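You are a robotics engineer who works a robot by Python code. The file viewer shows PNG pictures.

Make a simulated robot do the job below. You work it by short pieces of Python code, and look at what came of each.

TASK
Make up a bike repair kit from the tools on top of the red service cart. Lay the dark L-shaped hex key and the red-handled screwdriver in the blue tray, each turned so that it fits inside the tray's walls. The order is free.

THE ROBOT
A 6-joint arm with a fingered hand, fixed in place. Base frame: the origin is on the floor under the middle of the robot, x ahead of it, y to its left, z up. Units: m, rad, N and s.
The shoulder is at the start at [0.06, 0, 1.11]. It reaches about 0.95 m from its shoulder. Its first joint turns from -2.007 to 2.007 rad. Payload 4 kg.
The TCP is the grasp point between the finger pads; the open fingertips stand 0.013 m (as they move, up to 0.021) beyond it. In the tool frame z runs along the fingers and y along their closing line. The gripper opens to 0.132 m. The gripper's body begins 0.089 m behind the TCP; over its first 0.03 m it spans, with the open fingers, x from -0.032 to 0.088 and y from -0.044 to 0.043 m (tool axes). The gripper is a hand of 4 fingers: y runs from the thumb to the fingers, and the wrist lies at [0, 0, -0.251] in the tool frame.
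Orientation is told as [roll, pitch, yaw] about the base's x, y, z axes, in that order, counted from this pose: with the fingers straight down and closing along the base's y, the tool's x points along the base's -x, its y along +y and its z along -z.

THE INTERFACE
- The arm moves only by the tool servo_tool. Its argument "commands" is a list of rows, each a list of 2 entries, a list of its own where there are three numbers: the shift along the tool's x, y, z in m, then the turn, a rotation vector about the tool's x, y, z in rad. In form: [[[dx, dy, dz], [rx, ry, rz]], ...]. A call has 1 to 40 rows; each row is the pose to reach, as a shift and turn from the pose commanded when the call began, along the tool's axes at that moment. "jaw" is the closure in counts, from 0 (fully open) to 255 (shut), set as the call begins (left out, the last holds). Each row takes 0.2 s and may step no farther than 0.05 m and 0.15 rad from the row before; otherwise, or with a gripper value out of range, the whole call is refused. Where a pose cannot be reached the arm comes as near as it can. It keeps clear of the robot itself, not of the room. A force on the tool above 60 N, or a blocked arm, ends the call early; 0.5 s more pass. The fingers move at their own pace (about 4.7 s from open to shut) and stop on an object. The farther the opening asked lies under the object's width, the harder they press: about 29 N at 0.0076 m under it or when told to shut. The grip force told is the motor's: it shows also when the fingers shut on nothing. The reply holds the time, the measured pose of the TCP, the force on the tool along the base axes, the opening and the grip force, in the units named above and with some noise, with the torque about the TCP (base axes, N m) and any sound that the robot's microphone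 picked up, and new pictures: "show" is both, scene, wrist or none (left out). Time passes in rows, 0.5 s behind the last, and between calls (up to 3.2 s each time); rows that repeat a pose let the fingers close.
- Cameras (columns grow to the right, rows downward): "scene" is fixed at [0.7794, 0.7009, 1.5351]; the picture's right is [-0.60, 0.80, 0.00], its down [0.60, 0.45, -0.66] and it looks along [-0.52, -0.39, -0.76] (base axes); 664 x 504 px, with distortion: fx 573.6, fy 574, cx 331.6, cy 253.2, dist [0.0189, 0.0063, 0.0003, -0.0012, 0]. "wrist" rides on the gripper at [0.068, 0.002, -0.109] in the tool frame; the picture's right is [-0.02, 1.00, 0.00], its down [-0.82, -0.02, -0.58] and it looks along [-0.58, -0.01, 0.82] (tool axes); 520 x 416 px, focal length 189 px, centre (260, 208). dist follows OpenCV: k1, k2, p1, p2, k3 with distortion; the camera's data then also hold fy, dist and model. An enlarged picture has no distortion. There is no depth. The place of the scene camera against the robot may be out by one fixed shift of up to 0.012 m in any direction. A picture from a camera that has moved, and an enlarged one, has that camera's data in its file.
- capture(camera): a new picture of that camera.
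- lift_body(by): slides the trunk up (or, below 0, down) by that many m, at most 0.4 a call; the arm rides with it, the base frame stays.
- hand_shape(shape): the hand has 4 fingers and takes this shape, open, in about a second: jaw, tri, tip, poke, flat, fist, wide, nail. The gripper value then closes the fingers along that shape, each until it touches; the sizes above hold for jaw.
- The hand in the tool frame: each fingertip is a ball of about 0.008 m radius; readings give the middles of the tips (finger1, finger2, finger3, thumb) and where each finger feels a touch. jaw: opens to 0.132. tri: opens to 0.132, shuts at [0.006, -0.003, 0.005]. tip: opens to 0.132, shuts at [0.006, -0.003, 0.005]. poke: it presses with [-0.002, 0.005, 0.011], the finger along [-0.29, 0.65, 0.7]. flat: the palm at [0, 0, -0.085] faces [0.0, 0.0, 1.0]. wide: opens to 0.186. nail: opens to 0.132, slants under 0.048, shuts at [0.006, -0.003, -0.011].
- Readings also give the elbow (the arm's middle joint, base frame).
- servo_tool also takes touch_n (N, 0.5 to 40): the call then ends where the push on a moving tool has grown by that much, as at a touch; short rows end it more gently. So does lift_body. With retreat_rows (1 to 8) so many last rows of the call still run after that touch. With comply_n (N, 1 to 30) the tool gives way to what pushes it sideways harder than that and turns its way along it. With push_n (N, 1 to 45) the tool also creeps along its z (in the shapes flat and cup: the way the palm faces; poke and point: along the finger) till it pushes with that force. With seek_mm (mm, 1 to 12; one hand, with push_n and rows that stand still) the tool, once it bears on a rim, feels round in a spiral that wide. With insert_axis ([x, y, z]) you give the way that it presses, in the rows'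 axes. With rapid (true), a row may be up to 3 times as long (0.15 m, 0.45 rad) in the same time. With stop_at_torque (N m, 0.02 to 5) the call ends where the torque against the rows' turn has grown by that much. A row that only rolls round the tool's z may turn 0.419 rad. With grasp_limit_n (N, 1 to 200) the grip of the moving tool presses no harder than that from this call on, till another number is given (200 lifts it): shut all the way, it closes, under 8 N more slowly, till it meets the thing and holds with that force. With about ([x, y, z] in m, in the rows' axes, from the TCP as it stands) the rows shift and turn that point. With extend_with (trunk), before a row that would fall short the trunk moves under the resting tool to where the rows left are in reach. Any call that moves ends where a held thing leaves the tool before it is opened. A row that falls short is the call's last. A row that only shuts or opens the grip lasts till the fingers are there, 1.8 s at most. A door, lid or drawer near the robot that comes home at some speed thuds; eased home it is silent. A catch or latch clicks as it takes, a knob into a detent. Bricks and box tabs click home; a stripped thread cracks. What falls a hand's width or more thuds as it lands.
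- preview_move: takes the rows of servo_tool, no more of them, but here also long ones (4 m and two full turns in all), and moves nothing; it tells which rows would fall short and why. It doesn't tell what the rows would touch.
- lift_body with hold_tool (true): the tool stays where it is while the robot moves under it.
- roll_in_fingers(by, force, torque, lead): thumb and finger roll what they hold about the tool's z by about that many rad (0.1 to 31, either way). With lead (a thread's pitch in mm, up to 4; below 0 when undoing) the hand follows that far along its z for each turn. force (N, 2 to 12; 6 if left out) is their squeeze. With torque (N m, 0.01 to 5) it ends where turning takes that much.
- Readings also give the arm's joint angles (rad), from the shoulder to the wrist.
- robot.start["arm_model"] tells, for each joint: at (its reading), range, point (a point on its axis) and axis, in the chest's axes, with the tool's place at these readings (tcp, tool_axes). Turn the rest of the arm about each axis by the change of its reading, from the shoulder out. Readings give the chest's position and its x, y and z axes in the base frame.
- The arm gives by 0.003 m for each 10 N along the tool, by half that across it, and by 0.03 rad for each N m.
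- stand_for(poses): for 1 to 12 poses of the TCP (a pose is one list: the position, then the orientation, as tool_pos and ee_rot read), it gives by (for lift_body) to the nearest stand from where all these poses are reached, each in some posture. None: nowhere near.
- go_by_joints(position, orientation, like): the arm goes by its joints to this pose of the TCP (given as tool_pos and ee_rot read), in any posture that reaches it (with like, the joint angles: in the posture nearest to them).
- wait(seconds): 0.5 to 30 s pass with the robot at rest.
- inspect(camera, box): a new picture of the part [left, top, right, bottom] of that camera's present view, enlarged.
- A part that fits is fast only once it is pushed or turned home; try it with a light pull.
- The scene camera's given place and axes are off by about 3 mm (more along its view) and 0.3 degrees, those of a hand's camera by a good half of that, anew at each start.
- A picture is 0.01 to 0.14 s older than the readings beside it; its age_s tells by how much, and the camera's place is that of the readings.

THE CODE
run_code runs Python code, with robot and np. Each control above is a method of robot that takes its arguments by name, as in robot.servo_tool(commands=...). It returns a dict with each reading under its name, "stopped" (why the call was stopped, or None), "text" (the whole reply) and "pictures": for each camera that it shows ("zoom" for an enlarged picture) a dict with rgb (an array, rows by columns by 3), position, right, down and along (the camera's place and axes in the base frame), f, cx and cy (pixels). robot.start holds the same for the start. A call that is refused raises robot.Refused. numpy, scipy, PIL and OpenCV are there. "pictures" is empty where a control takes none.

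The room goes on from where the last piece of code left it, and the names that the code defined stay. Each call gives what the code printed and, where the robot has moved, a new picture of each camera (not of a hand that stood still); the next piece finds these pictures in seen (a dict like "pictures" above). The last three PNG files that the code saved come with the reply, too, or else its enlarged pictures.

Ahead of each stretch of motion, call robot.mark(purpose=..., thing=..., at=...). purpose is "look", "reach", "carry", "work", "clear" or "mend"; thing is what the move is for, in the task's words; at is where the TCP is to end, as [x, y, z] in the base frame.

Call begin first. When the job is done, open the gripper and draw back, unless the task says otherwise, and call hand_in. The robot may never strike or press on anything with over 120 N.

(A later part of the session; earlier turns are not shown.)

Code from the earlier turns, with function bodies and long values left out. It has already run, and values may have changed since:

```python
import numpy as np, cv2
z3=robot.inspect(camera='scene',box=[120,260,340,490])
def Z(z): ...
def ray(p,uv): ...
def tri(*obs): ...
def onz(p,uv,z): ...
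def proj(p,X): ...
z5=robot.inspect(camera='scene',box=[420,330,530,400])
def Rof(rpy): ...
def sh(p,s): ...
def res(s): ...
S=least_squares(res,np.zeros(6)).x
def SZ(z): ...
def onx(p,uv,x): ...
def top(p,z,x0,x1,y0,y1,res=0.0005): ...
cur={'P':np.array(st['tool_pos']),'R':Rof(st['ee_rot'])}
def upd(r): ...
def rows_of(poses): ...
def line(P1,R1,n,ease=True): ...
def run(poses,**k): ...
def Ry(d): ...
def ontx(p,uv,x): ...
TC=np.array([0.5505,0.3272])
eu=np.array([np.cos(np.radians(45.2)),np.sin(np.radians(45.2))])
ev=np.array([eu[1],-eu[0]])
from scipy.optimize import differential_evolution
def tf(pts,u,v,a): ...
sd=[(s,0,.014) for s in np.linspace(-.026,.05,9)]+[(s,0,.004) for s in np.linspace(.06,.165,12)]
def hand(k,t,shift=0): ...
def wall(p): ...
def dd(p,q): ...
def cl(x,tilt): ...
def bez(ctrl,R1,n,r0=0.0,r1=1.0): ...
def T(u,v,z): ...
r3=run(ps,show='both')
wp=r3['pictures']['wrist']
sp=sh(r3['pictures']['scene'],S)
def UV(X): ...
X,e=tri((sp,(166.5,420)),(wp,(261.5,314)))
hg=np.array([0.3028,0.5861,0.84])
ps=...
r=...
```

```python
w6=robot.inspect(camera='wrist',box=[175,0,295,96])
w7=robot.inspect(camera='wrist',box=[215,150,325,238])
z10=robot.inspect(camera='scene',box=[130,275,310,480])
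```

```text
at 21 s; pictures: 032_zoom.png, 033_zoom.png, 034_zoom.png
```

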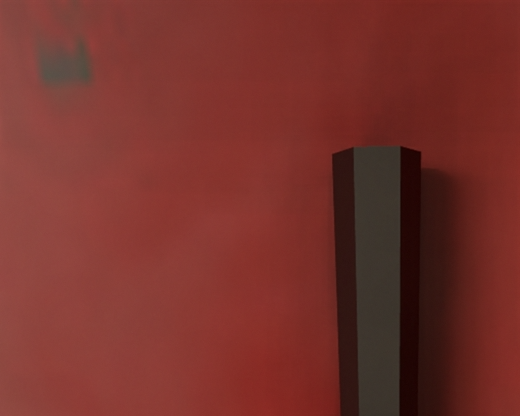

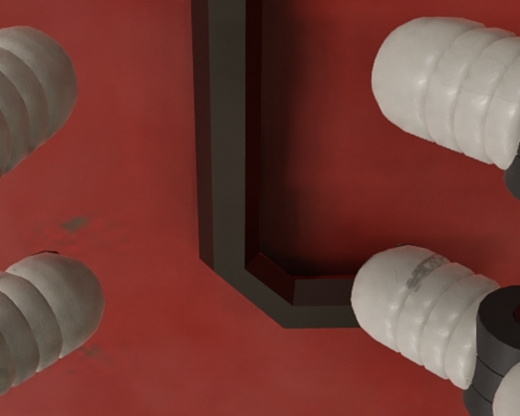

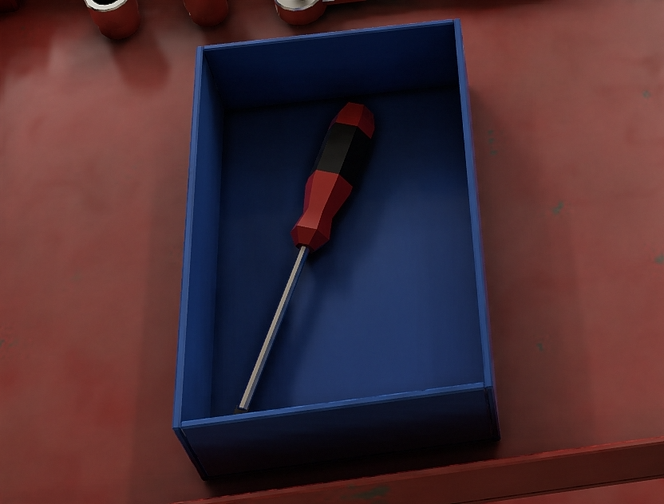

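```python
H=[]
for a,w,b in [((625,131),w6,(353,147)),((634,153),w6,(401,146)),((106,194),w7,(214,272)),((118,217),w7,(245,268)),((59,260),w7,(284,328)),((87,260),w7,(294,305))]:
    X,e=tri((SZ(z5),a),(Z(w),b));print(X,e,onz(Z(w),b,0.788));H.append(onz(Z(w),b,0.788))
E=(H[0]+H[1])/2;Bd=(H[2]+H[3])/2;d=(Bd-E)/np.linalg.norm(Bd-E);print(E,Bd,np.degrees(np.arctan2(d[1],d[0])),E+0.088*d)
for uv in [(358,110),(306,246),(243,409)]: print(UV(onz(SZ(z10),uv,0.794)))
```

```text
[0.2422 0.647  0.7937] [0.0007, 0.0007] [0.2415 0.6481 0.788 ]
[0.2471 0.6516 0.7943] [0.0008, 0.0008] [0.2465 0.653  0.788 ]
[0.335  0.5533 0.7907] [0.0009, 0.0009] [0.3364 0.5528 0.788 ]
[0.3389 0.559  0.7911] [0.0008, 0.0008] [0.3406 0.5584 0.788 ]
[0.3575 0.5533 0.7905] [0.0006, 0.0006] [0.3591 0.5526 0.788 ]
[0.3539 0.5592 0.7911] [0.001, 0.001] [0.3559 0.5588 0.788 ]
[0.244  0.6506 0.788 ] [0.3385 0.5556 0.788 ] -45.13313893118005 [0.3061 0.5882 0.788 ]
[-0.0953 -0.0102  0.794 ]
[-0.0035  0.0221  0.794 ]
[0.0907 0.0556 0.794 ]
at 21 s; pictures: none, as the robot has not moved
```

```python
hg=np.array([0.305,0.5872,0.790])
robot.mark(purpose='reach',thing='dark L-shaped hex key',at=hg.tolist())
r=run(line(hg+[0,0,0.010],Ry(-45),5),jaw=200)
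r6=run(line(hg+[0,0,-0.005],Ry(-45),8,ease=False),touch_n=2.5,show='both')
```

```text
clock: 22.3
tool_pos: [0.3032, 0.5894, 0.7988]
ee_rot: [0.005, 0.003, -0.787]
contact_force: [-0.2, -0.1, -0.6]
wrist_torque: [-0.01, 0.0, 0.05]
finger_gap: 0.0291
finger_force: 0.1
shape: jaw
fingertips: [[0.0176, 0.022, 0.0052], [-0.0189, 0.0221, 0.0043], [-0.0187, -0.0215, 0.0056], [0.0183, -0.0219, 0.0051]]
joint angles: [-1.178, 1.216, 0.0, 1.035, 0.002, 0.885, 0.393]
elbow: [0.2051, 0.3485, 1.2115]
joints allow a turn about the tool's z of: [2.618, -3.316]
trunk travel left (down, up): [-0.817, 0.173]
chest position: [0.0004, -0.0007, 1.1106]
chest axes: [[1.0, 0.0, 0.0], [0.0, 1.0, 0.0], [0.0, 0.0, 1.0]]
clock: 24.4
tool_pos: [0.3049, 0.5886, 0.7906]
ee_rot: [0.002, -0.001, -0.787]
contact_force: [-0.1, 0.4, 0.6]
wrist_torque: [-0.02, 0.01, 0.0]
finger_gap: 0.0295
finger_force: 0.0
shape: jaw
fingertips: [[0.0176, 0.022, 0.0052], [-0.0189, 0.0221, 0.0043], [-0.0187, -0.0215, 0.0056], [0.0183, -0.0219, 0.0051]]
joint angles: [-1.176, 1.236, 0.0, 1.021, 0.0, 0.881, 0.393]
elbow: [0.2075, 0.3488, 1.2023]
joints allow a turn about the tool's z of: [2.618, -3.316]
trunk travel left (down, up): [-0.817, 0.173]
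chest position: [0.0004, -0.0007, 1.1106]
chest axes: [[1.0, 0.0, 0.0], [0.0, 1.0, 0.0], [0.0, 0.0, 1.0]]
stopped in row 8: the force on the tool changed by as much as was asked; the commanded pose now lies on the row's line, as far along as the tool got
at 24 s; pictures: scene, wrist
```

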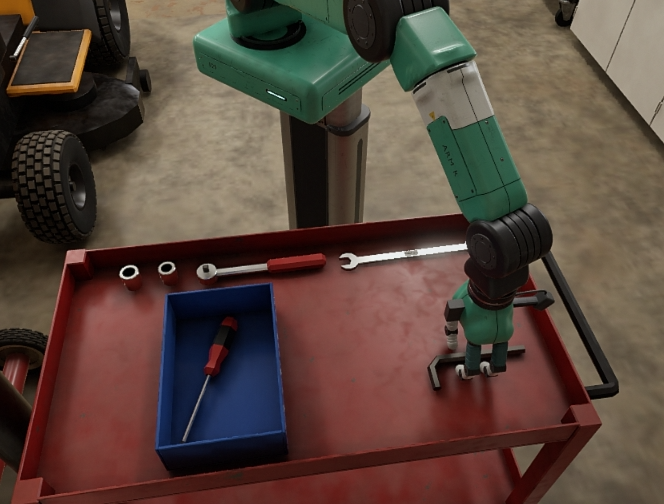

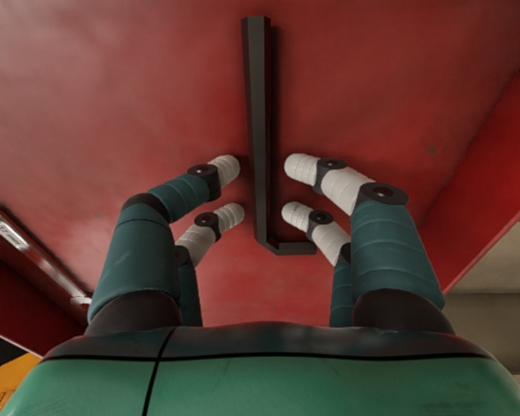

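```python
r7=robot.servo_tool(commands=[[[0,0,0],[0,0,0]]]*2,jaw=255,grasp_limit_n=15,push_n=3,show='both');upd(r7);print(r7['text'])
w8=robot.inspect(camera='wrist',box=[190,135,340,265])
```

```text
clock: 26.7
tool_pos: [0.3051, 0.5884, 0.7898]
ee_rot: [0.003, 0.001, -0.787]
contact_force: [0.3, -0.2, 3.1]
mean force: [0.0, -0.05, 2.99]
wrist_torque: [0.0, -0.01, -0.01]
finger_gap: 0.0114
finger_force: 14.6
shape: jaw
fingertips: [[0.0181, 0.0114, 0.0044], [-0.0178, 0.0114, 0.0046], [-0.0177, -0.012, 0.0048], [0.0177, -0.012, 0.0041]]
touch: [[0.0185, 0.0059, 0.0057], [-0.0179, 0.0071, 0.0054], [-0.018, -0.0067, 0.0049], [0.0179, -0.007, 0.0038]]
joint angles: [-1.176, 1.237, 0.0, 1.023, 0.0, 0.88, 0.393]
elbow: [0.2075, 0.3488, 1.2023]
joints allow a turn about the tool's z of: [2.618, -3.316]
trunk travel left (down, up): [-0.817, 0.173]
chest position: [0.0003, -0.0009, 1.1106]
chest axes: [[1.0, 0.0, 0.0001], [0.0, 1.0, 0.0002], [-0.0001, -0.0002, 1.0]]
at 27 s; pictures: scene, wrist, 039_zoom.png
```

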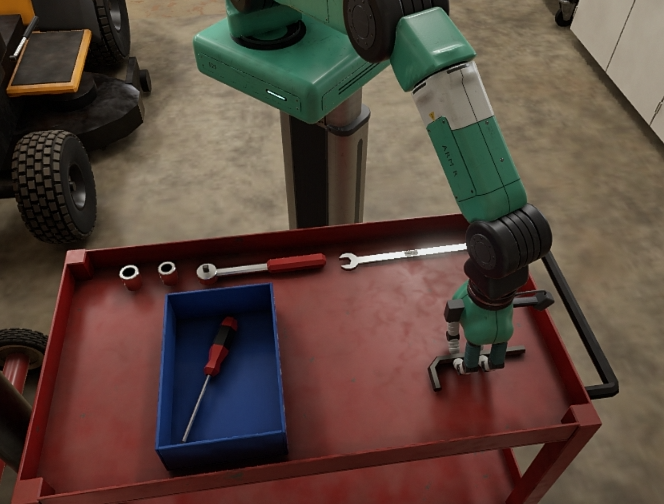

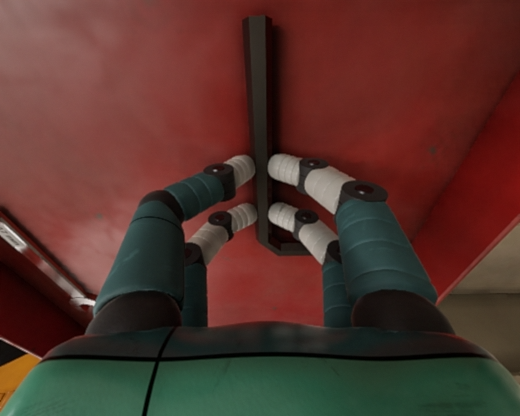

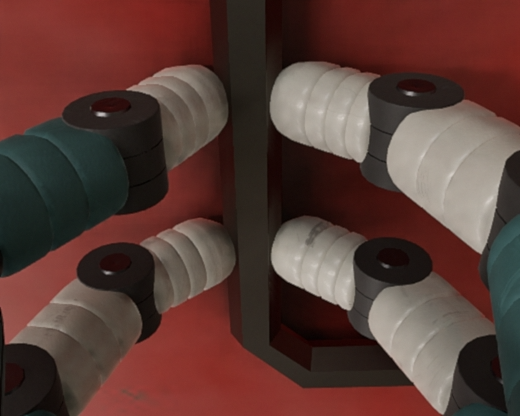

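```python
wp=r7['pictures']['wrist']
for uv in [(257,16),(277,254),(314,254)]: print(cur['R'].T@(onz(wp,uv,0.788)-cur['P']))
print(ontx(wp,(365,190),0.028))
A=tf(sd,-0.063,0.002,np.radians(19.5))
hx=[(s,0,.0065) for s in np.linspace(-.083,.046,14)]+[(.060,-s,.0065) for s in np.linspace(.016,.044,5)]
def cl2(x):
    k2,t2=hand(.050,.022);Hh=tf(hx,*x)
    return np.array([wall(Hh),wall(tf(k2,*x)),dd(A,Hh),dd(A,tf(t2,*x))])
o=differential_evolution(lambda x:-cl2(x).min(),[(-.03,.06),(-.04,.03),(-.3,.8)],seed=1,tol=1e-5);print(o.x,np.degrees(o.x[2]),cl2(o.x));hp=o.x
robot.mark(purpose='carry',thing='dark L-shaped hex key',at=T(hp[0],hp[1],0.795).tolist())
r8=run(line(cur['P']+[0,0,0.03],cur['R'],4),show='both')
```

```text
[0.0878 0.0004 0.0019]
[-0.0604  0.0126  0.0018]
[-0.0613  0.0449  0.0019]
[ 0.028   0.0431 -0.0419]
[ 0.0386 -0.0109  0.1084] 6.208973285205602 [0.0065 0.0065 0.0065 0.0065]
clock: 28.0
tool_pos: [0.3035, 0.5867, 0.8193]
ee_rot: [0.002, -0.001, -0.787]
contact_force: [-0.1, 0.0, -1.6]
wrist_torque: [-0.01, -0.01, 0.0]
finger_gap: 0.0114
finger_force: 15.2
shape: jaw
fingertips: [[0.0181, 0.0114, 0.0044], [-0.0178, 0.0114, 0.0046], [-0.0177, -0.012, 0.0048], [0.0177, -0.012, 0.0041]]
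touch: [[0.0191, 0.0059, 0.0052], [-0.0182, 0.0061, 0.0036], [-0.0184, -0.0068, 0.0045], [0.0178, -0.0067, 0.0044]]
joint angles: [-1.178, 1.18, 0.0, 1.045, 0.0, 0.913, 0.394]
elbow: [0.2028, 0.3445, 1.2213]
joints allow a turn about the tool's z of: [2.618, -3.316]
trunk travel left (down, up): [-0.817, 0.173]
chest position: [0.0005, -0.0006, 1.1106]
chest axes: [[1.0, 0.0, -0.0001], [0.0, 1.0, -0.0001], [0.0001, 0.0001, 1.0]]
at 28 s; pictures: scene, wrist
```

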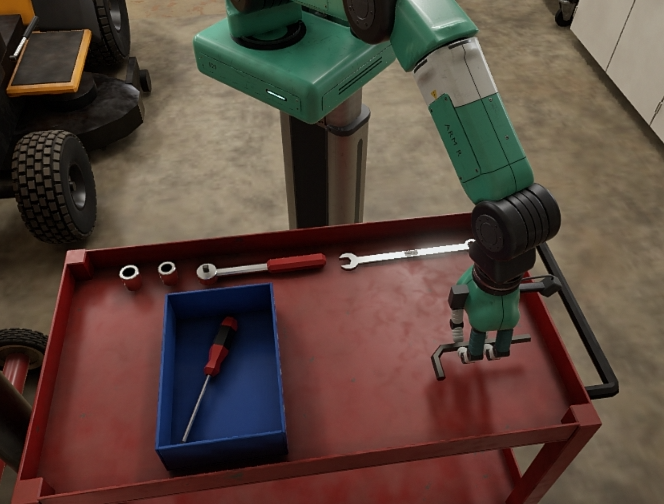

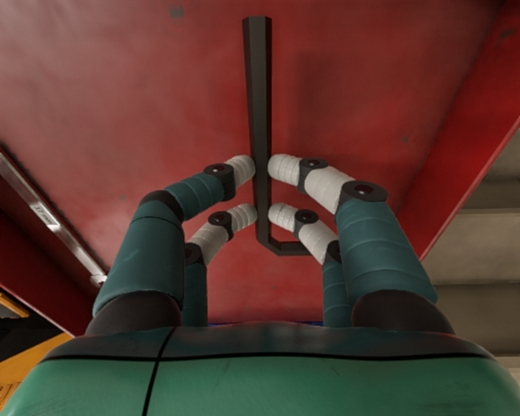

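```python
pl=T(0.038,-0.011,0.872)
ps=bez([cur['P']+[0,0,0.08],cur['P']+[0.03,-0.03,0.09],pl+[0,0,0.035],pl],Ry(38.2),21,0.03,0.97)
for p,r in ps[::2]: print(UV(p))
print(robot.preview_move(commands=rows_of(ps))['text'])
robot.mark(purpose='carry',thing='dark L-shaped hex key',at=T(0.038,-0.011,0.795).tolist())
r9=run(ps,show='both')
z11=robot.inspect(camera='scene',box=[130,275,310,480])
```

```text
[ 0.0101 -0.3581  0.8219]
[ 0.0101 -0.3563  0.8412]
[ 0.011  -0.3393  0.8708]
[ 0.0138 -0.2975  0.8895]
[ 0.0179 -0.2449  0.8974]
[ 0.0225 -0.1886  0.8998]
[ 0.0271 -0.1334  0.8986]
[ 0.0315 -0.0834  0.8947]
[ 0.0351 -0.043   0.8884]
[ 0.0375 -0.017   0.8796]
[ 0.038 -0.011  0.872]
every row is in reach
fingertips at the last pose, as now bent (base frame): [[0.55, 0.361, 0.866], [0.578, 0.384, 0.866], [0.592, 0.365, 0.866], [0.564, 0.343, 0.867]]
clock: 32.5
tool_pos: [0.5704, 0.3617, 0.8715]
ee_rot: [-0.002, 0.003, 0.667]
contact_force: [0.0, 0.5, -0.7]
wrist_torque: [-0.01, 0.01, 0.0]
finger_gap: 0.0114
finger_force: 15.0
shape: jaw
fingertips: [[0.0181, 0.0114, 0.0044], [-0.0178, 0.0114, 0.0046], [-0.0177, -0.012, 0.0048], [0.0177, -0.012, 0.0041]]
touch: [[0.018, 0.006, 0.0058], [-0.0178, 0.0061, 0.004], [-0.0184, -0.0071, 0.0059], [0.0186, -0.0063, 0.0042]]
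joint angles: [-0.616, 1.07, 0.0, 1.114, -0.002, 0.96, -1.62]
elbow: [0.3561, 0.2099, 1.2652]
joints allow a turn about the tool's z of: [4.538, -1.396]
trunk travel left (down, up): [-0.817, 0.173]
chest position: [0.0005, -0.0007, 1.1106]
chest axes: [[1.0, 0.0, -0.0001], [0.0, 1.0, 0.0], [0.0001, 0.0, 1.0]]
at 33 s; pictures: scene, wrist, 045_zoom.png
```

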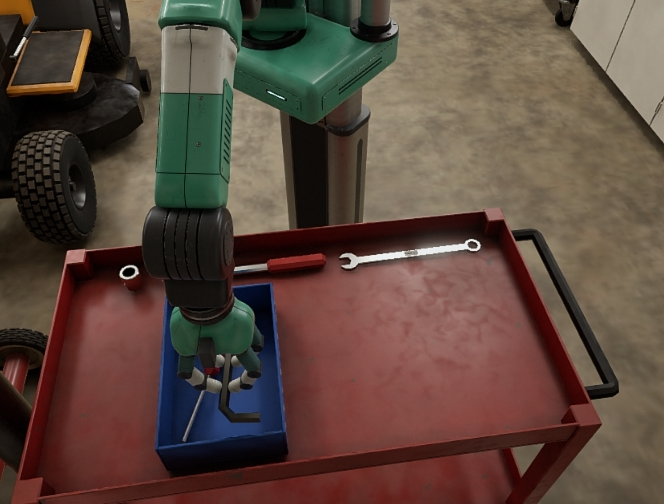

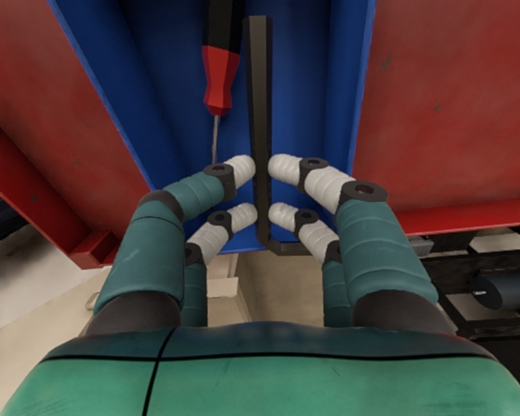

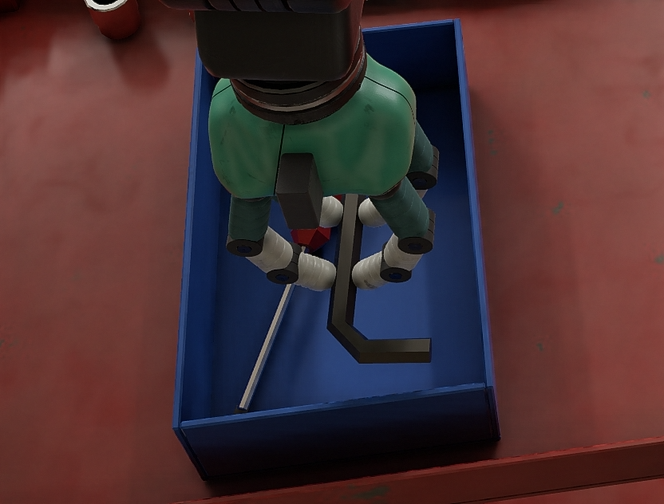

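```python
wp=r9['pictures']['wrist']
print('rim',[UV(onz(wp,uv,0.844)) for uv in [(367,5),(349,170),(230,250),(60,3),(152,186)]])
print('sd right edge',[UV(onz(wp,uv,0.794)) for uv in [(245,5),(240,55),(232,107),(216,160)]])
print('hex',[UV(onz(wp,uv,0.866)) for uv in [(243,18),(257,238),(275,254),(314,254)]])
print('hex scene',[UV(onz(SZ(z11),uv,0.865)) for uv in [(431,362),(360,362),(327,328)]])
print('knuckles',[UV(cur['P']+cur['R']@[x,0.056,-0.045]) for x in(-.027,.027)],'j3',[UV(cur['P']+cur['R']@[x,-0.036,-0.013]) for x in(-.027,.027)])
```

```text
rim [array([-0.048, -0.076,  0.844]), array([ 0.0416, -0.078 ,  0.844 ]), array([0.1156, 0.0339, 0.844 ]), array([-0.0711,  0.0752,  0.844 ]), array([0.0326, 0.0787, 0.844 ])]
sd right edge [array([-0.0677, -0.0145,  0.794 ]), array([-0.0421, -0.0056,  0.794 ]), array([-0.0085,  0.0086,  0.794 ]), array([0.0361, 0.0359, 0.794 ])]
hex [array([-0.0485, -0.0147,  0.866 ]), array([ 0.0815, -0.0003,  0.866 ]), array([ 0.1032, -0.0131,  0.866 ]), array([ 0.1083, -0.0474,  0.866 ])]
hex scene [array([ 0.1111, -0.0503,  0.865 ]), array([ 0.1063, -0.0154,  0.865 ]), array([0.0858, 0.0007, 0.865 ])]
knuckles [array([ 0.0723, -0.0626,  0.9163]), array([ 0.0187, -0.0691,  0.9165])] j3 [array([0.061 , 0.0288, 0.8845]), array([0.0074, 0.0222, 0.8847])]
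at 33 s; pictures: none, as the robot has not moved
```

```python
robot.mark(purpose='carry',thing='dark L-shaped hex key',at=T(0.0345,-0.011,0.795).tolist())
ps=bez([T(0.0345,-0.011,0.862),T(0.0345,-0.011,0.85),T(0.0345,-0.011,0.805)],Ry(37.2),7)
r=run(ps)
if r['stopped'] is None and np.linalg.norm(np.array(r['contact_force'])-[0,0,-1.2])<2.5:
    r10=run(line(T(0.0345,-0.011,0.789),Ry(37.2),8,ease=False),touch_n=2.5,show='both')
z12=robot.inspect(camera='scene',box=[150,340,300,470])
```

```text
clock: 34.2
tool_pos: [0.568, 0.3622, 0.8041]
ee_rot: [-0.003, -0.005, 0.648]
contact_force: [0.3, 0.1, -1.2]
wrist_torque: [-0.04, 0.0, -0.01]
finger_gap: 0.0114
finger_force: 15.3
shape: jaw
fingertips: [[0.0181, 0.0114, 0.0044], [-0.0178, 0.0114, 0.0046], [-0.0177, -0.012, 0.0048], [0.0177, -0.012, 0.0041]]
touch: [[0.0177, 0.0062, 0.0046], [-0.0186, 0.0068, 0.0038], [-0.0171, -0.0075, 0.005], [0.0178, -0.0066, 0.0047]]
joint angles: [-0.62, 1.175, 0.0, 1.121, -0.002, 0.841, -1.597]
elbow: [0.3659, 0.216, 1.226]
joints allow a turn about the tool's z of: [4.538, -1.396]
trunk travel left (down, up): [-0.817, 0.173]
chest position: [0.0006, -0.0005, 1.1106]
chest axes: [[1.0, 0.0, -0.0002], [0.0, 1.0, -0.0002], [0.0002, 0.0002, 1.0]]
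clock: 36.2
tool_pos: [0.5676, 0.3592, 0.7952]
ee_rot: [0.006, 0.003, 0.648]
contact_force: [-0.3, -0.3, 0.9]
wrist_torque: [0.0, -0.03, 0.02]
finger_gap: 0.0114
finger_force: 14.9
shape: jaw
fingertips: [[0.0181, 0.0114, 0.0044], [-0.0178, 0.0114, 0.0046], [-0.0177, -0.012, 0.0048], [0.0177, -0.012, 0.0041]]
touch: [[0.0184, 0.0063, 0.005], [-0.0175, 0.007, 0.0054], [-0.0182, -0.0069, 0.006], [0.0182, -0.0069, 0.0036]]
joint angles: [-0.614, 1.187, 0.0, 1.126, 0.009, 0.831, -1.611]
elbow: [0.3637, 0.2157, 1.2209]
joints allow a turn about the tool's z of: [4.538, -1.396]
trunk travel left (down, up): [-0.817, 0.173]
chest position: [0.0004, -0.0007, 1.1106]
chest axes: [[1.0, 0.0, 0.0], [0.0, 1.0, 0.0], [0.0, 0.0, 1.0]]
stopped in row 8: the force on the tool changed by as much as was asked; the commanded pose now lies on the row's line, as far along as the tool got
at 36 s; pictures: scene, wrist, 049_zoom.png
```

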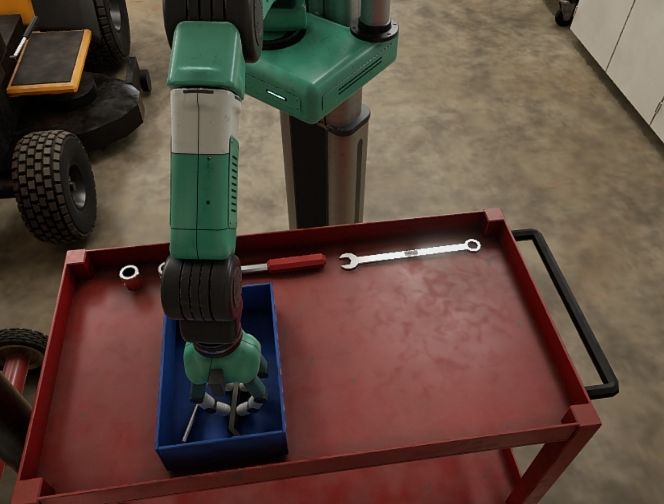

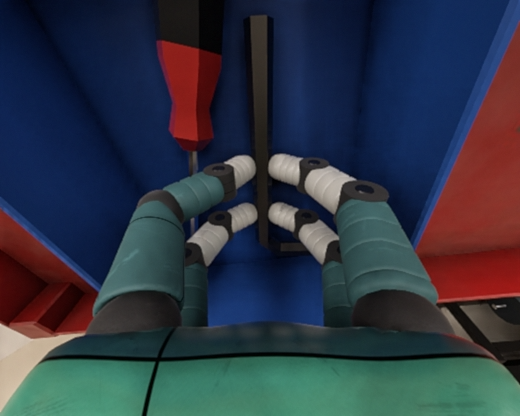

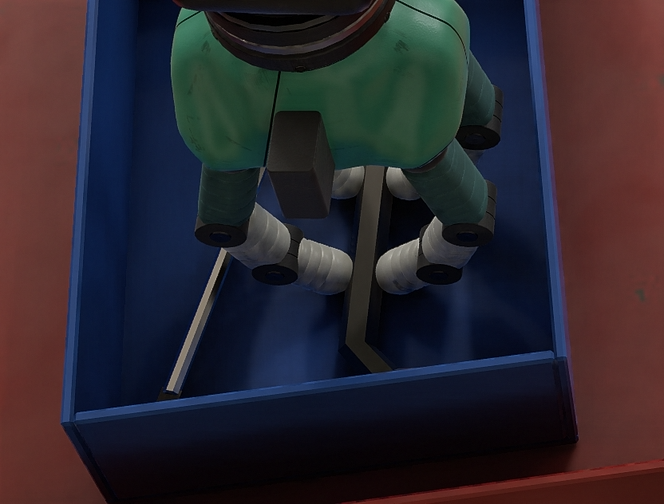

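```python
end=T(-0.04,-0.011,0.99)
robot.mark(purpose='clear',thing='dark L-shaped hex key',at=end.tolist())
r=robot.servo_tool(commands=[[[0,0,0],[0,0,0]]],jaw=213);upd(r);print(r['finger_gap'],r['contact_force'],r.get('touch'))
assert r['finger_gap']>0.018
r=run(line(cur['P']+[0,0,0.085],cur['R'],6))
r11=run(bez([cur['P']+[0,0,0.05],end],cur['R'],10),jaw=0,show='both')
z13=robot.inspect(camera='scene',box=[120,260,340,490])
w9=robot.inspect(camera='wrist',box=[175,80,355,260])
```

```text
0.0197 [-0.7, 0.5, -0.1] [None, None, [-0.0205, -0.0143, 0.0143], None]
clock: 39.0
tool_pos: [0.5661, 0.358, 0.8794]
ee_rot: [0.006, 0.004, 0.648]
contact_force: [-0.1, -0.3, 0.0]
wrist_torque: [0.02, 0.0, 0.01]
finger_gap: 0.0221
finger_force: 0.1
shape: jaw
fingertips: [[0.0181, 0.0179, 0.0045], [-0.0178, 0.0176, 0.0047], [-0.018, -0.0186, 0.0044], [0.0178, -0.0192, 0.0056]]
joint angles: [-0.613, 1.04, 0.0, 1.148, 0.009, 0.956, -1.611]
elbow: [0.3499, 0.2038, 1.2763]
joints allow a turn about the tool's z of: [4.538, -1.396]
trunk travel left (down, up): [-0.817, 0.173]
chest position: [0.0004, -0.0007, 1.1106]
chest axes: [[1.0, 0.0, 0.0], [0.0, 1.0, 0.0], [0.0, 0.0, 1.0]]
clock: 41.3
tool_pos: [0.5153, 0.3073, 0.9888]
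ee_rot: [0.006, 0.003, 0.648]
contact_force: [0.2, 0.1, 0.6]
wrist_torque: [0.01, -0.01, -0.01]
finger_gap: 0.1317
finger_force: 0.0
shape: jaw
fingertips: [[0.0179, 0.0746, 0.0052], [-0.0182, 0.074, 0.0048], [-0.0172, -0.0743, 0.0047], [0.0177, -0.0736, 0.0053]]
joint angles: [-0.592, 0.71, 0.0, 1.47, 0.009, 0.963, -1.632]
elbow: [0.2945, 0.1564, 1.3801]
joints allow a turn about the tool's z of: [4.538, -1.396]
trunk travel left (down, up): [-0.817, 0.173]
chest position: [0.0005, -0.0007, 1.1106]
chest axes: [[1.0, 0.0, -0.0001], [0.0, 1.0, 0.0], [0.0001, 0.0, 1.0]]
at 41 s; pictures: scene, wrist, 054_zoom.png, 055_zoom.png
```

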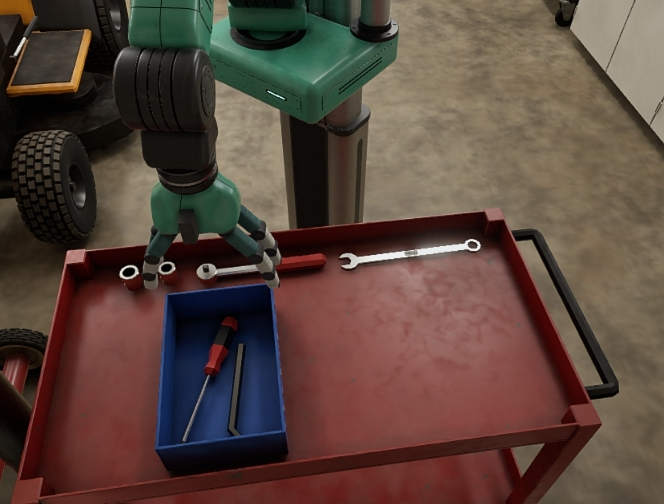

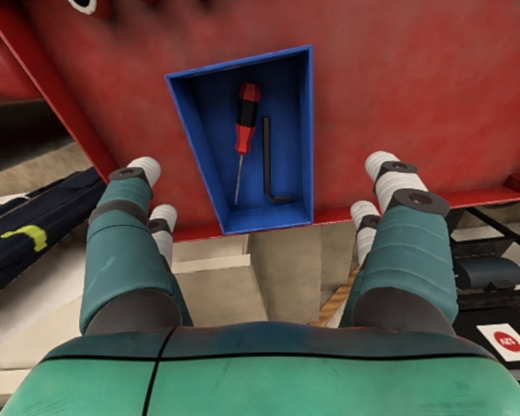

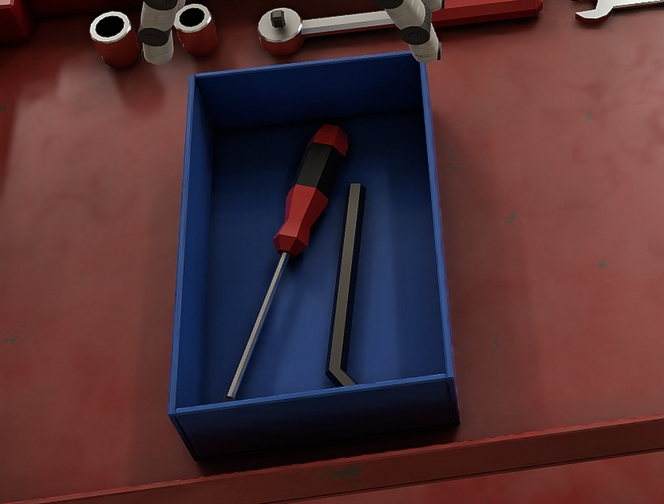

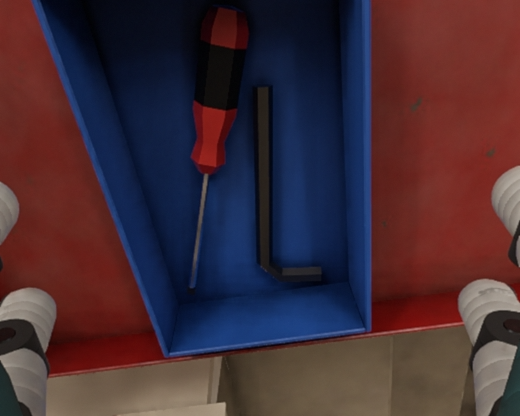

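Request:
hand_in()

```text
Handed in.
```

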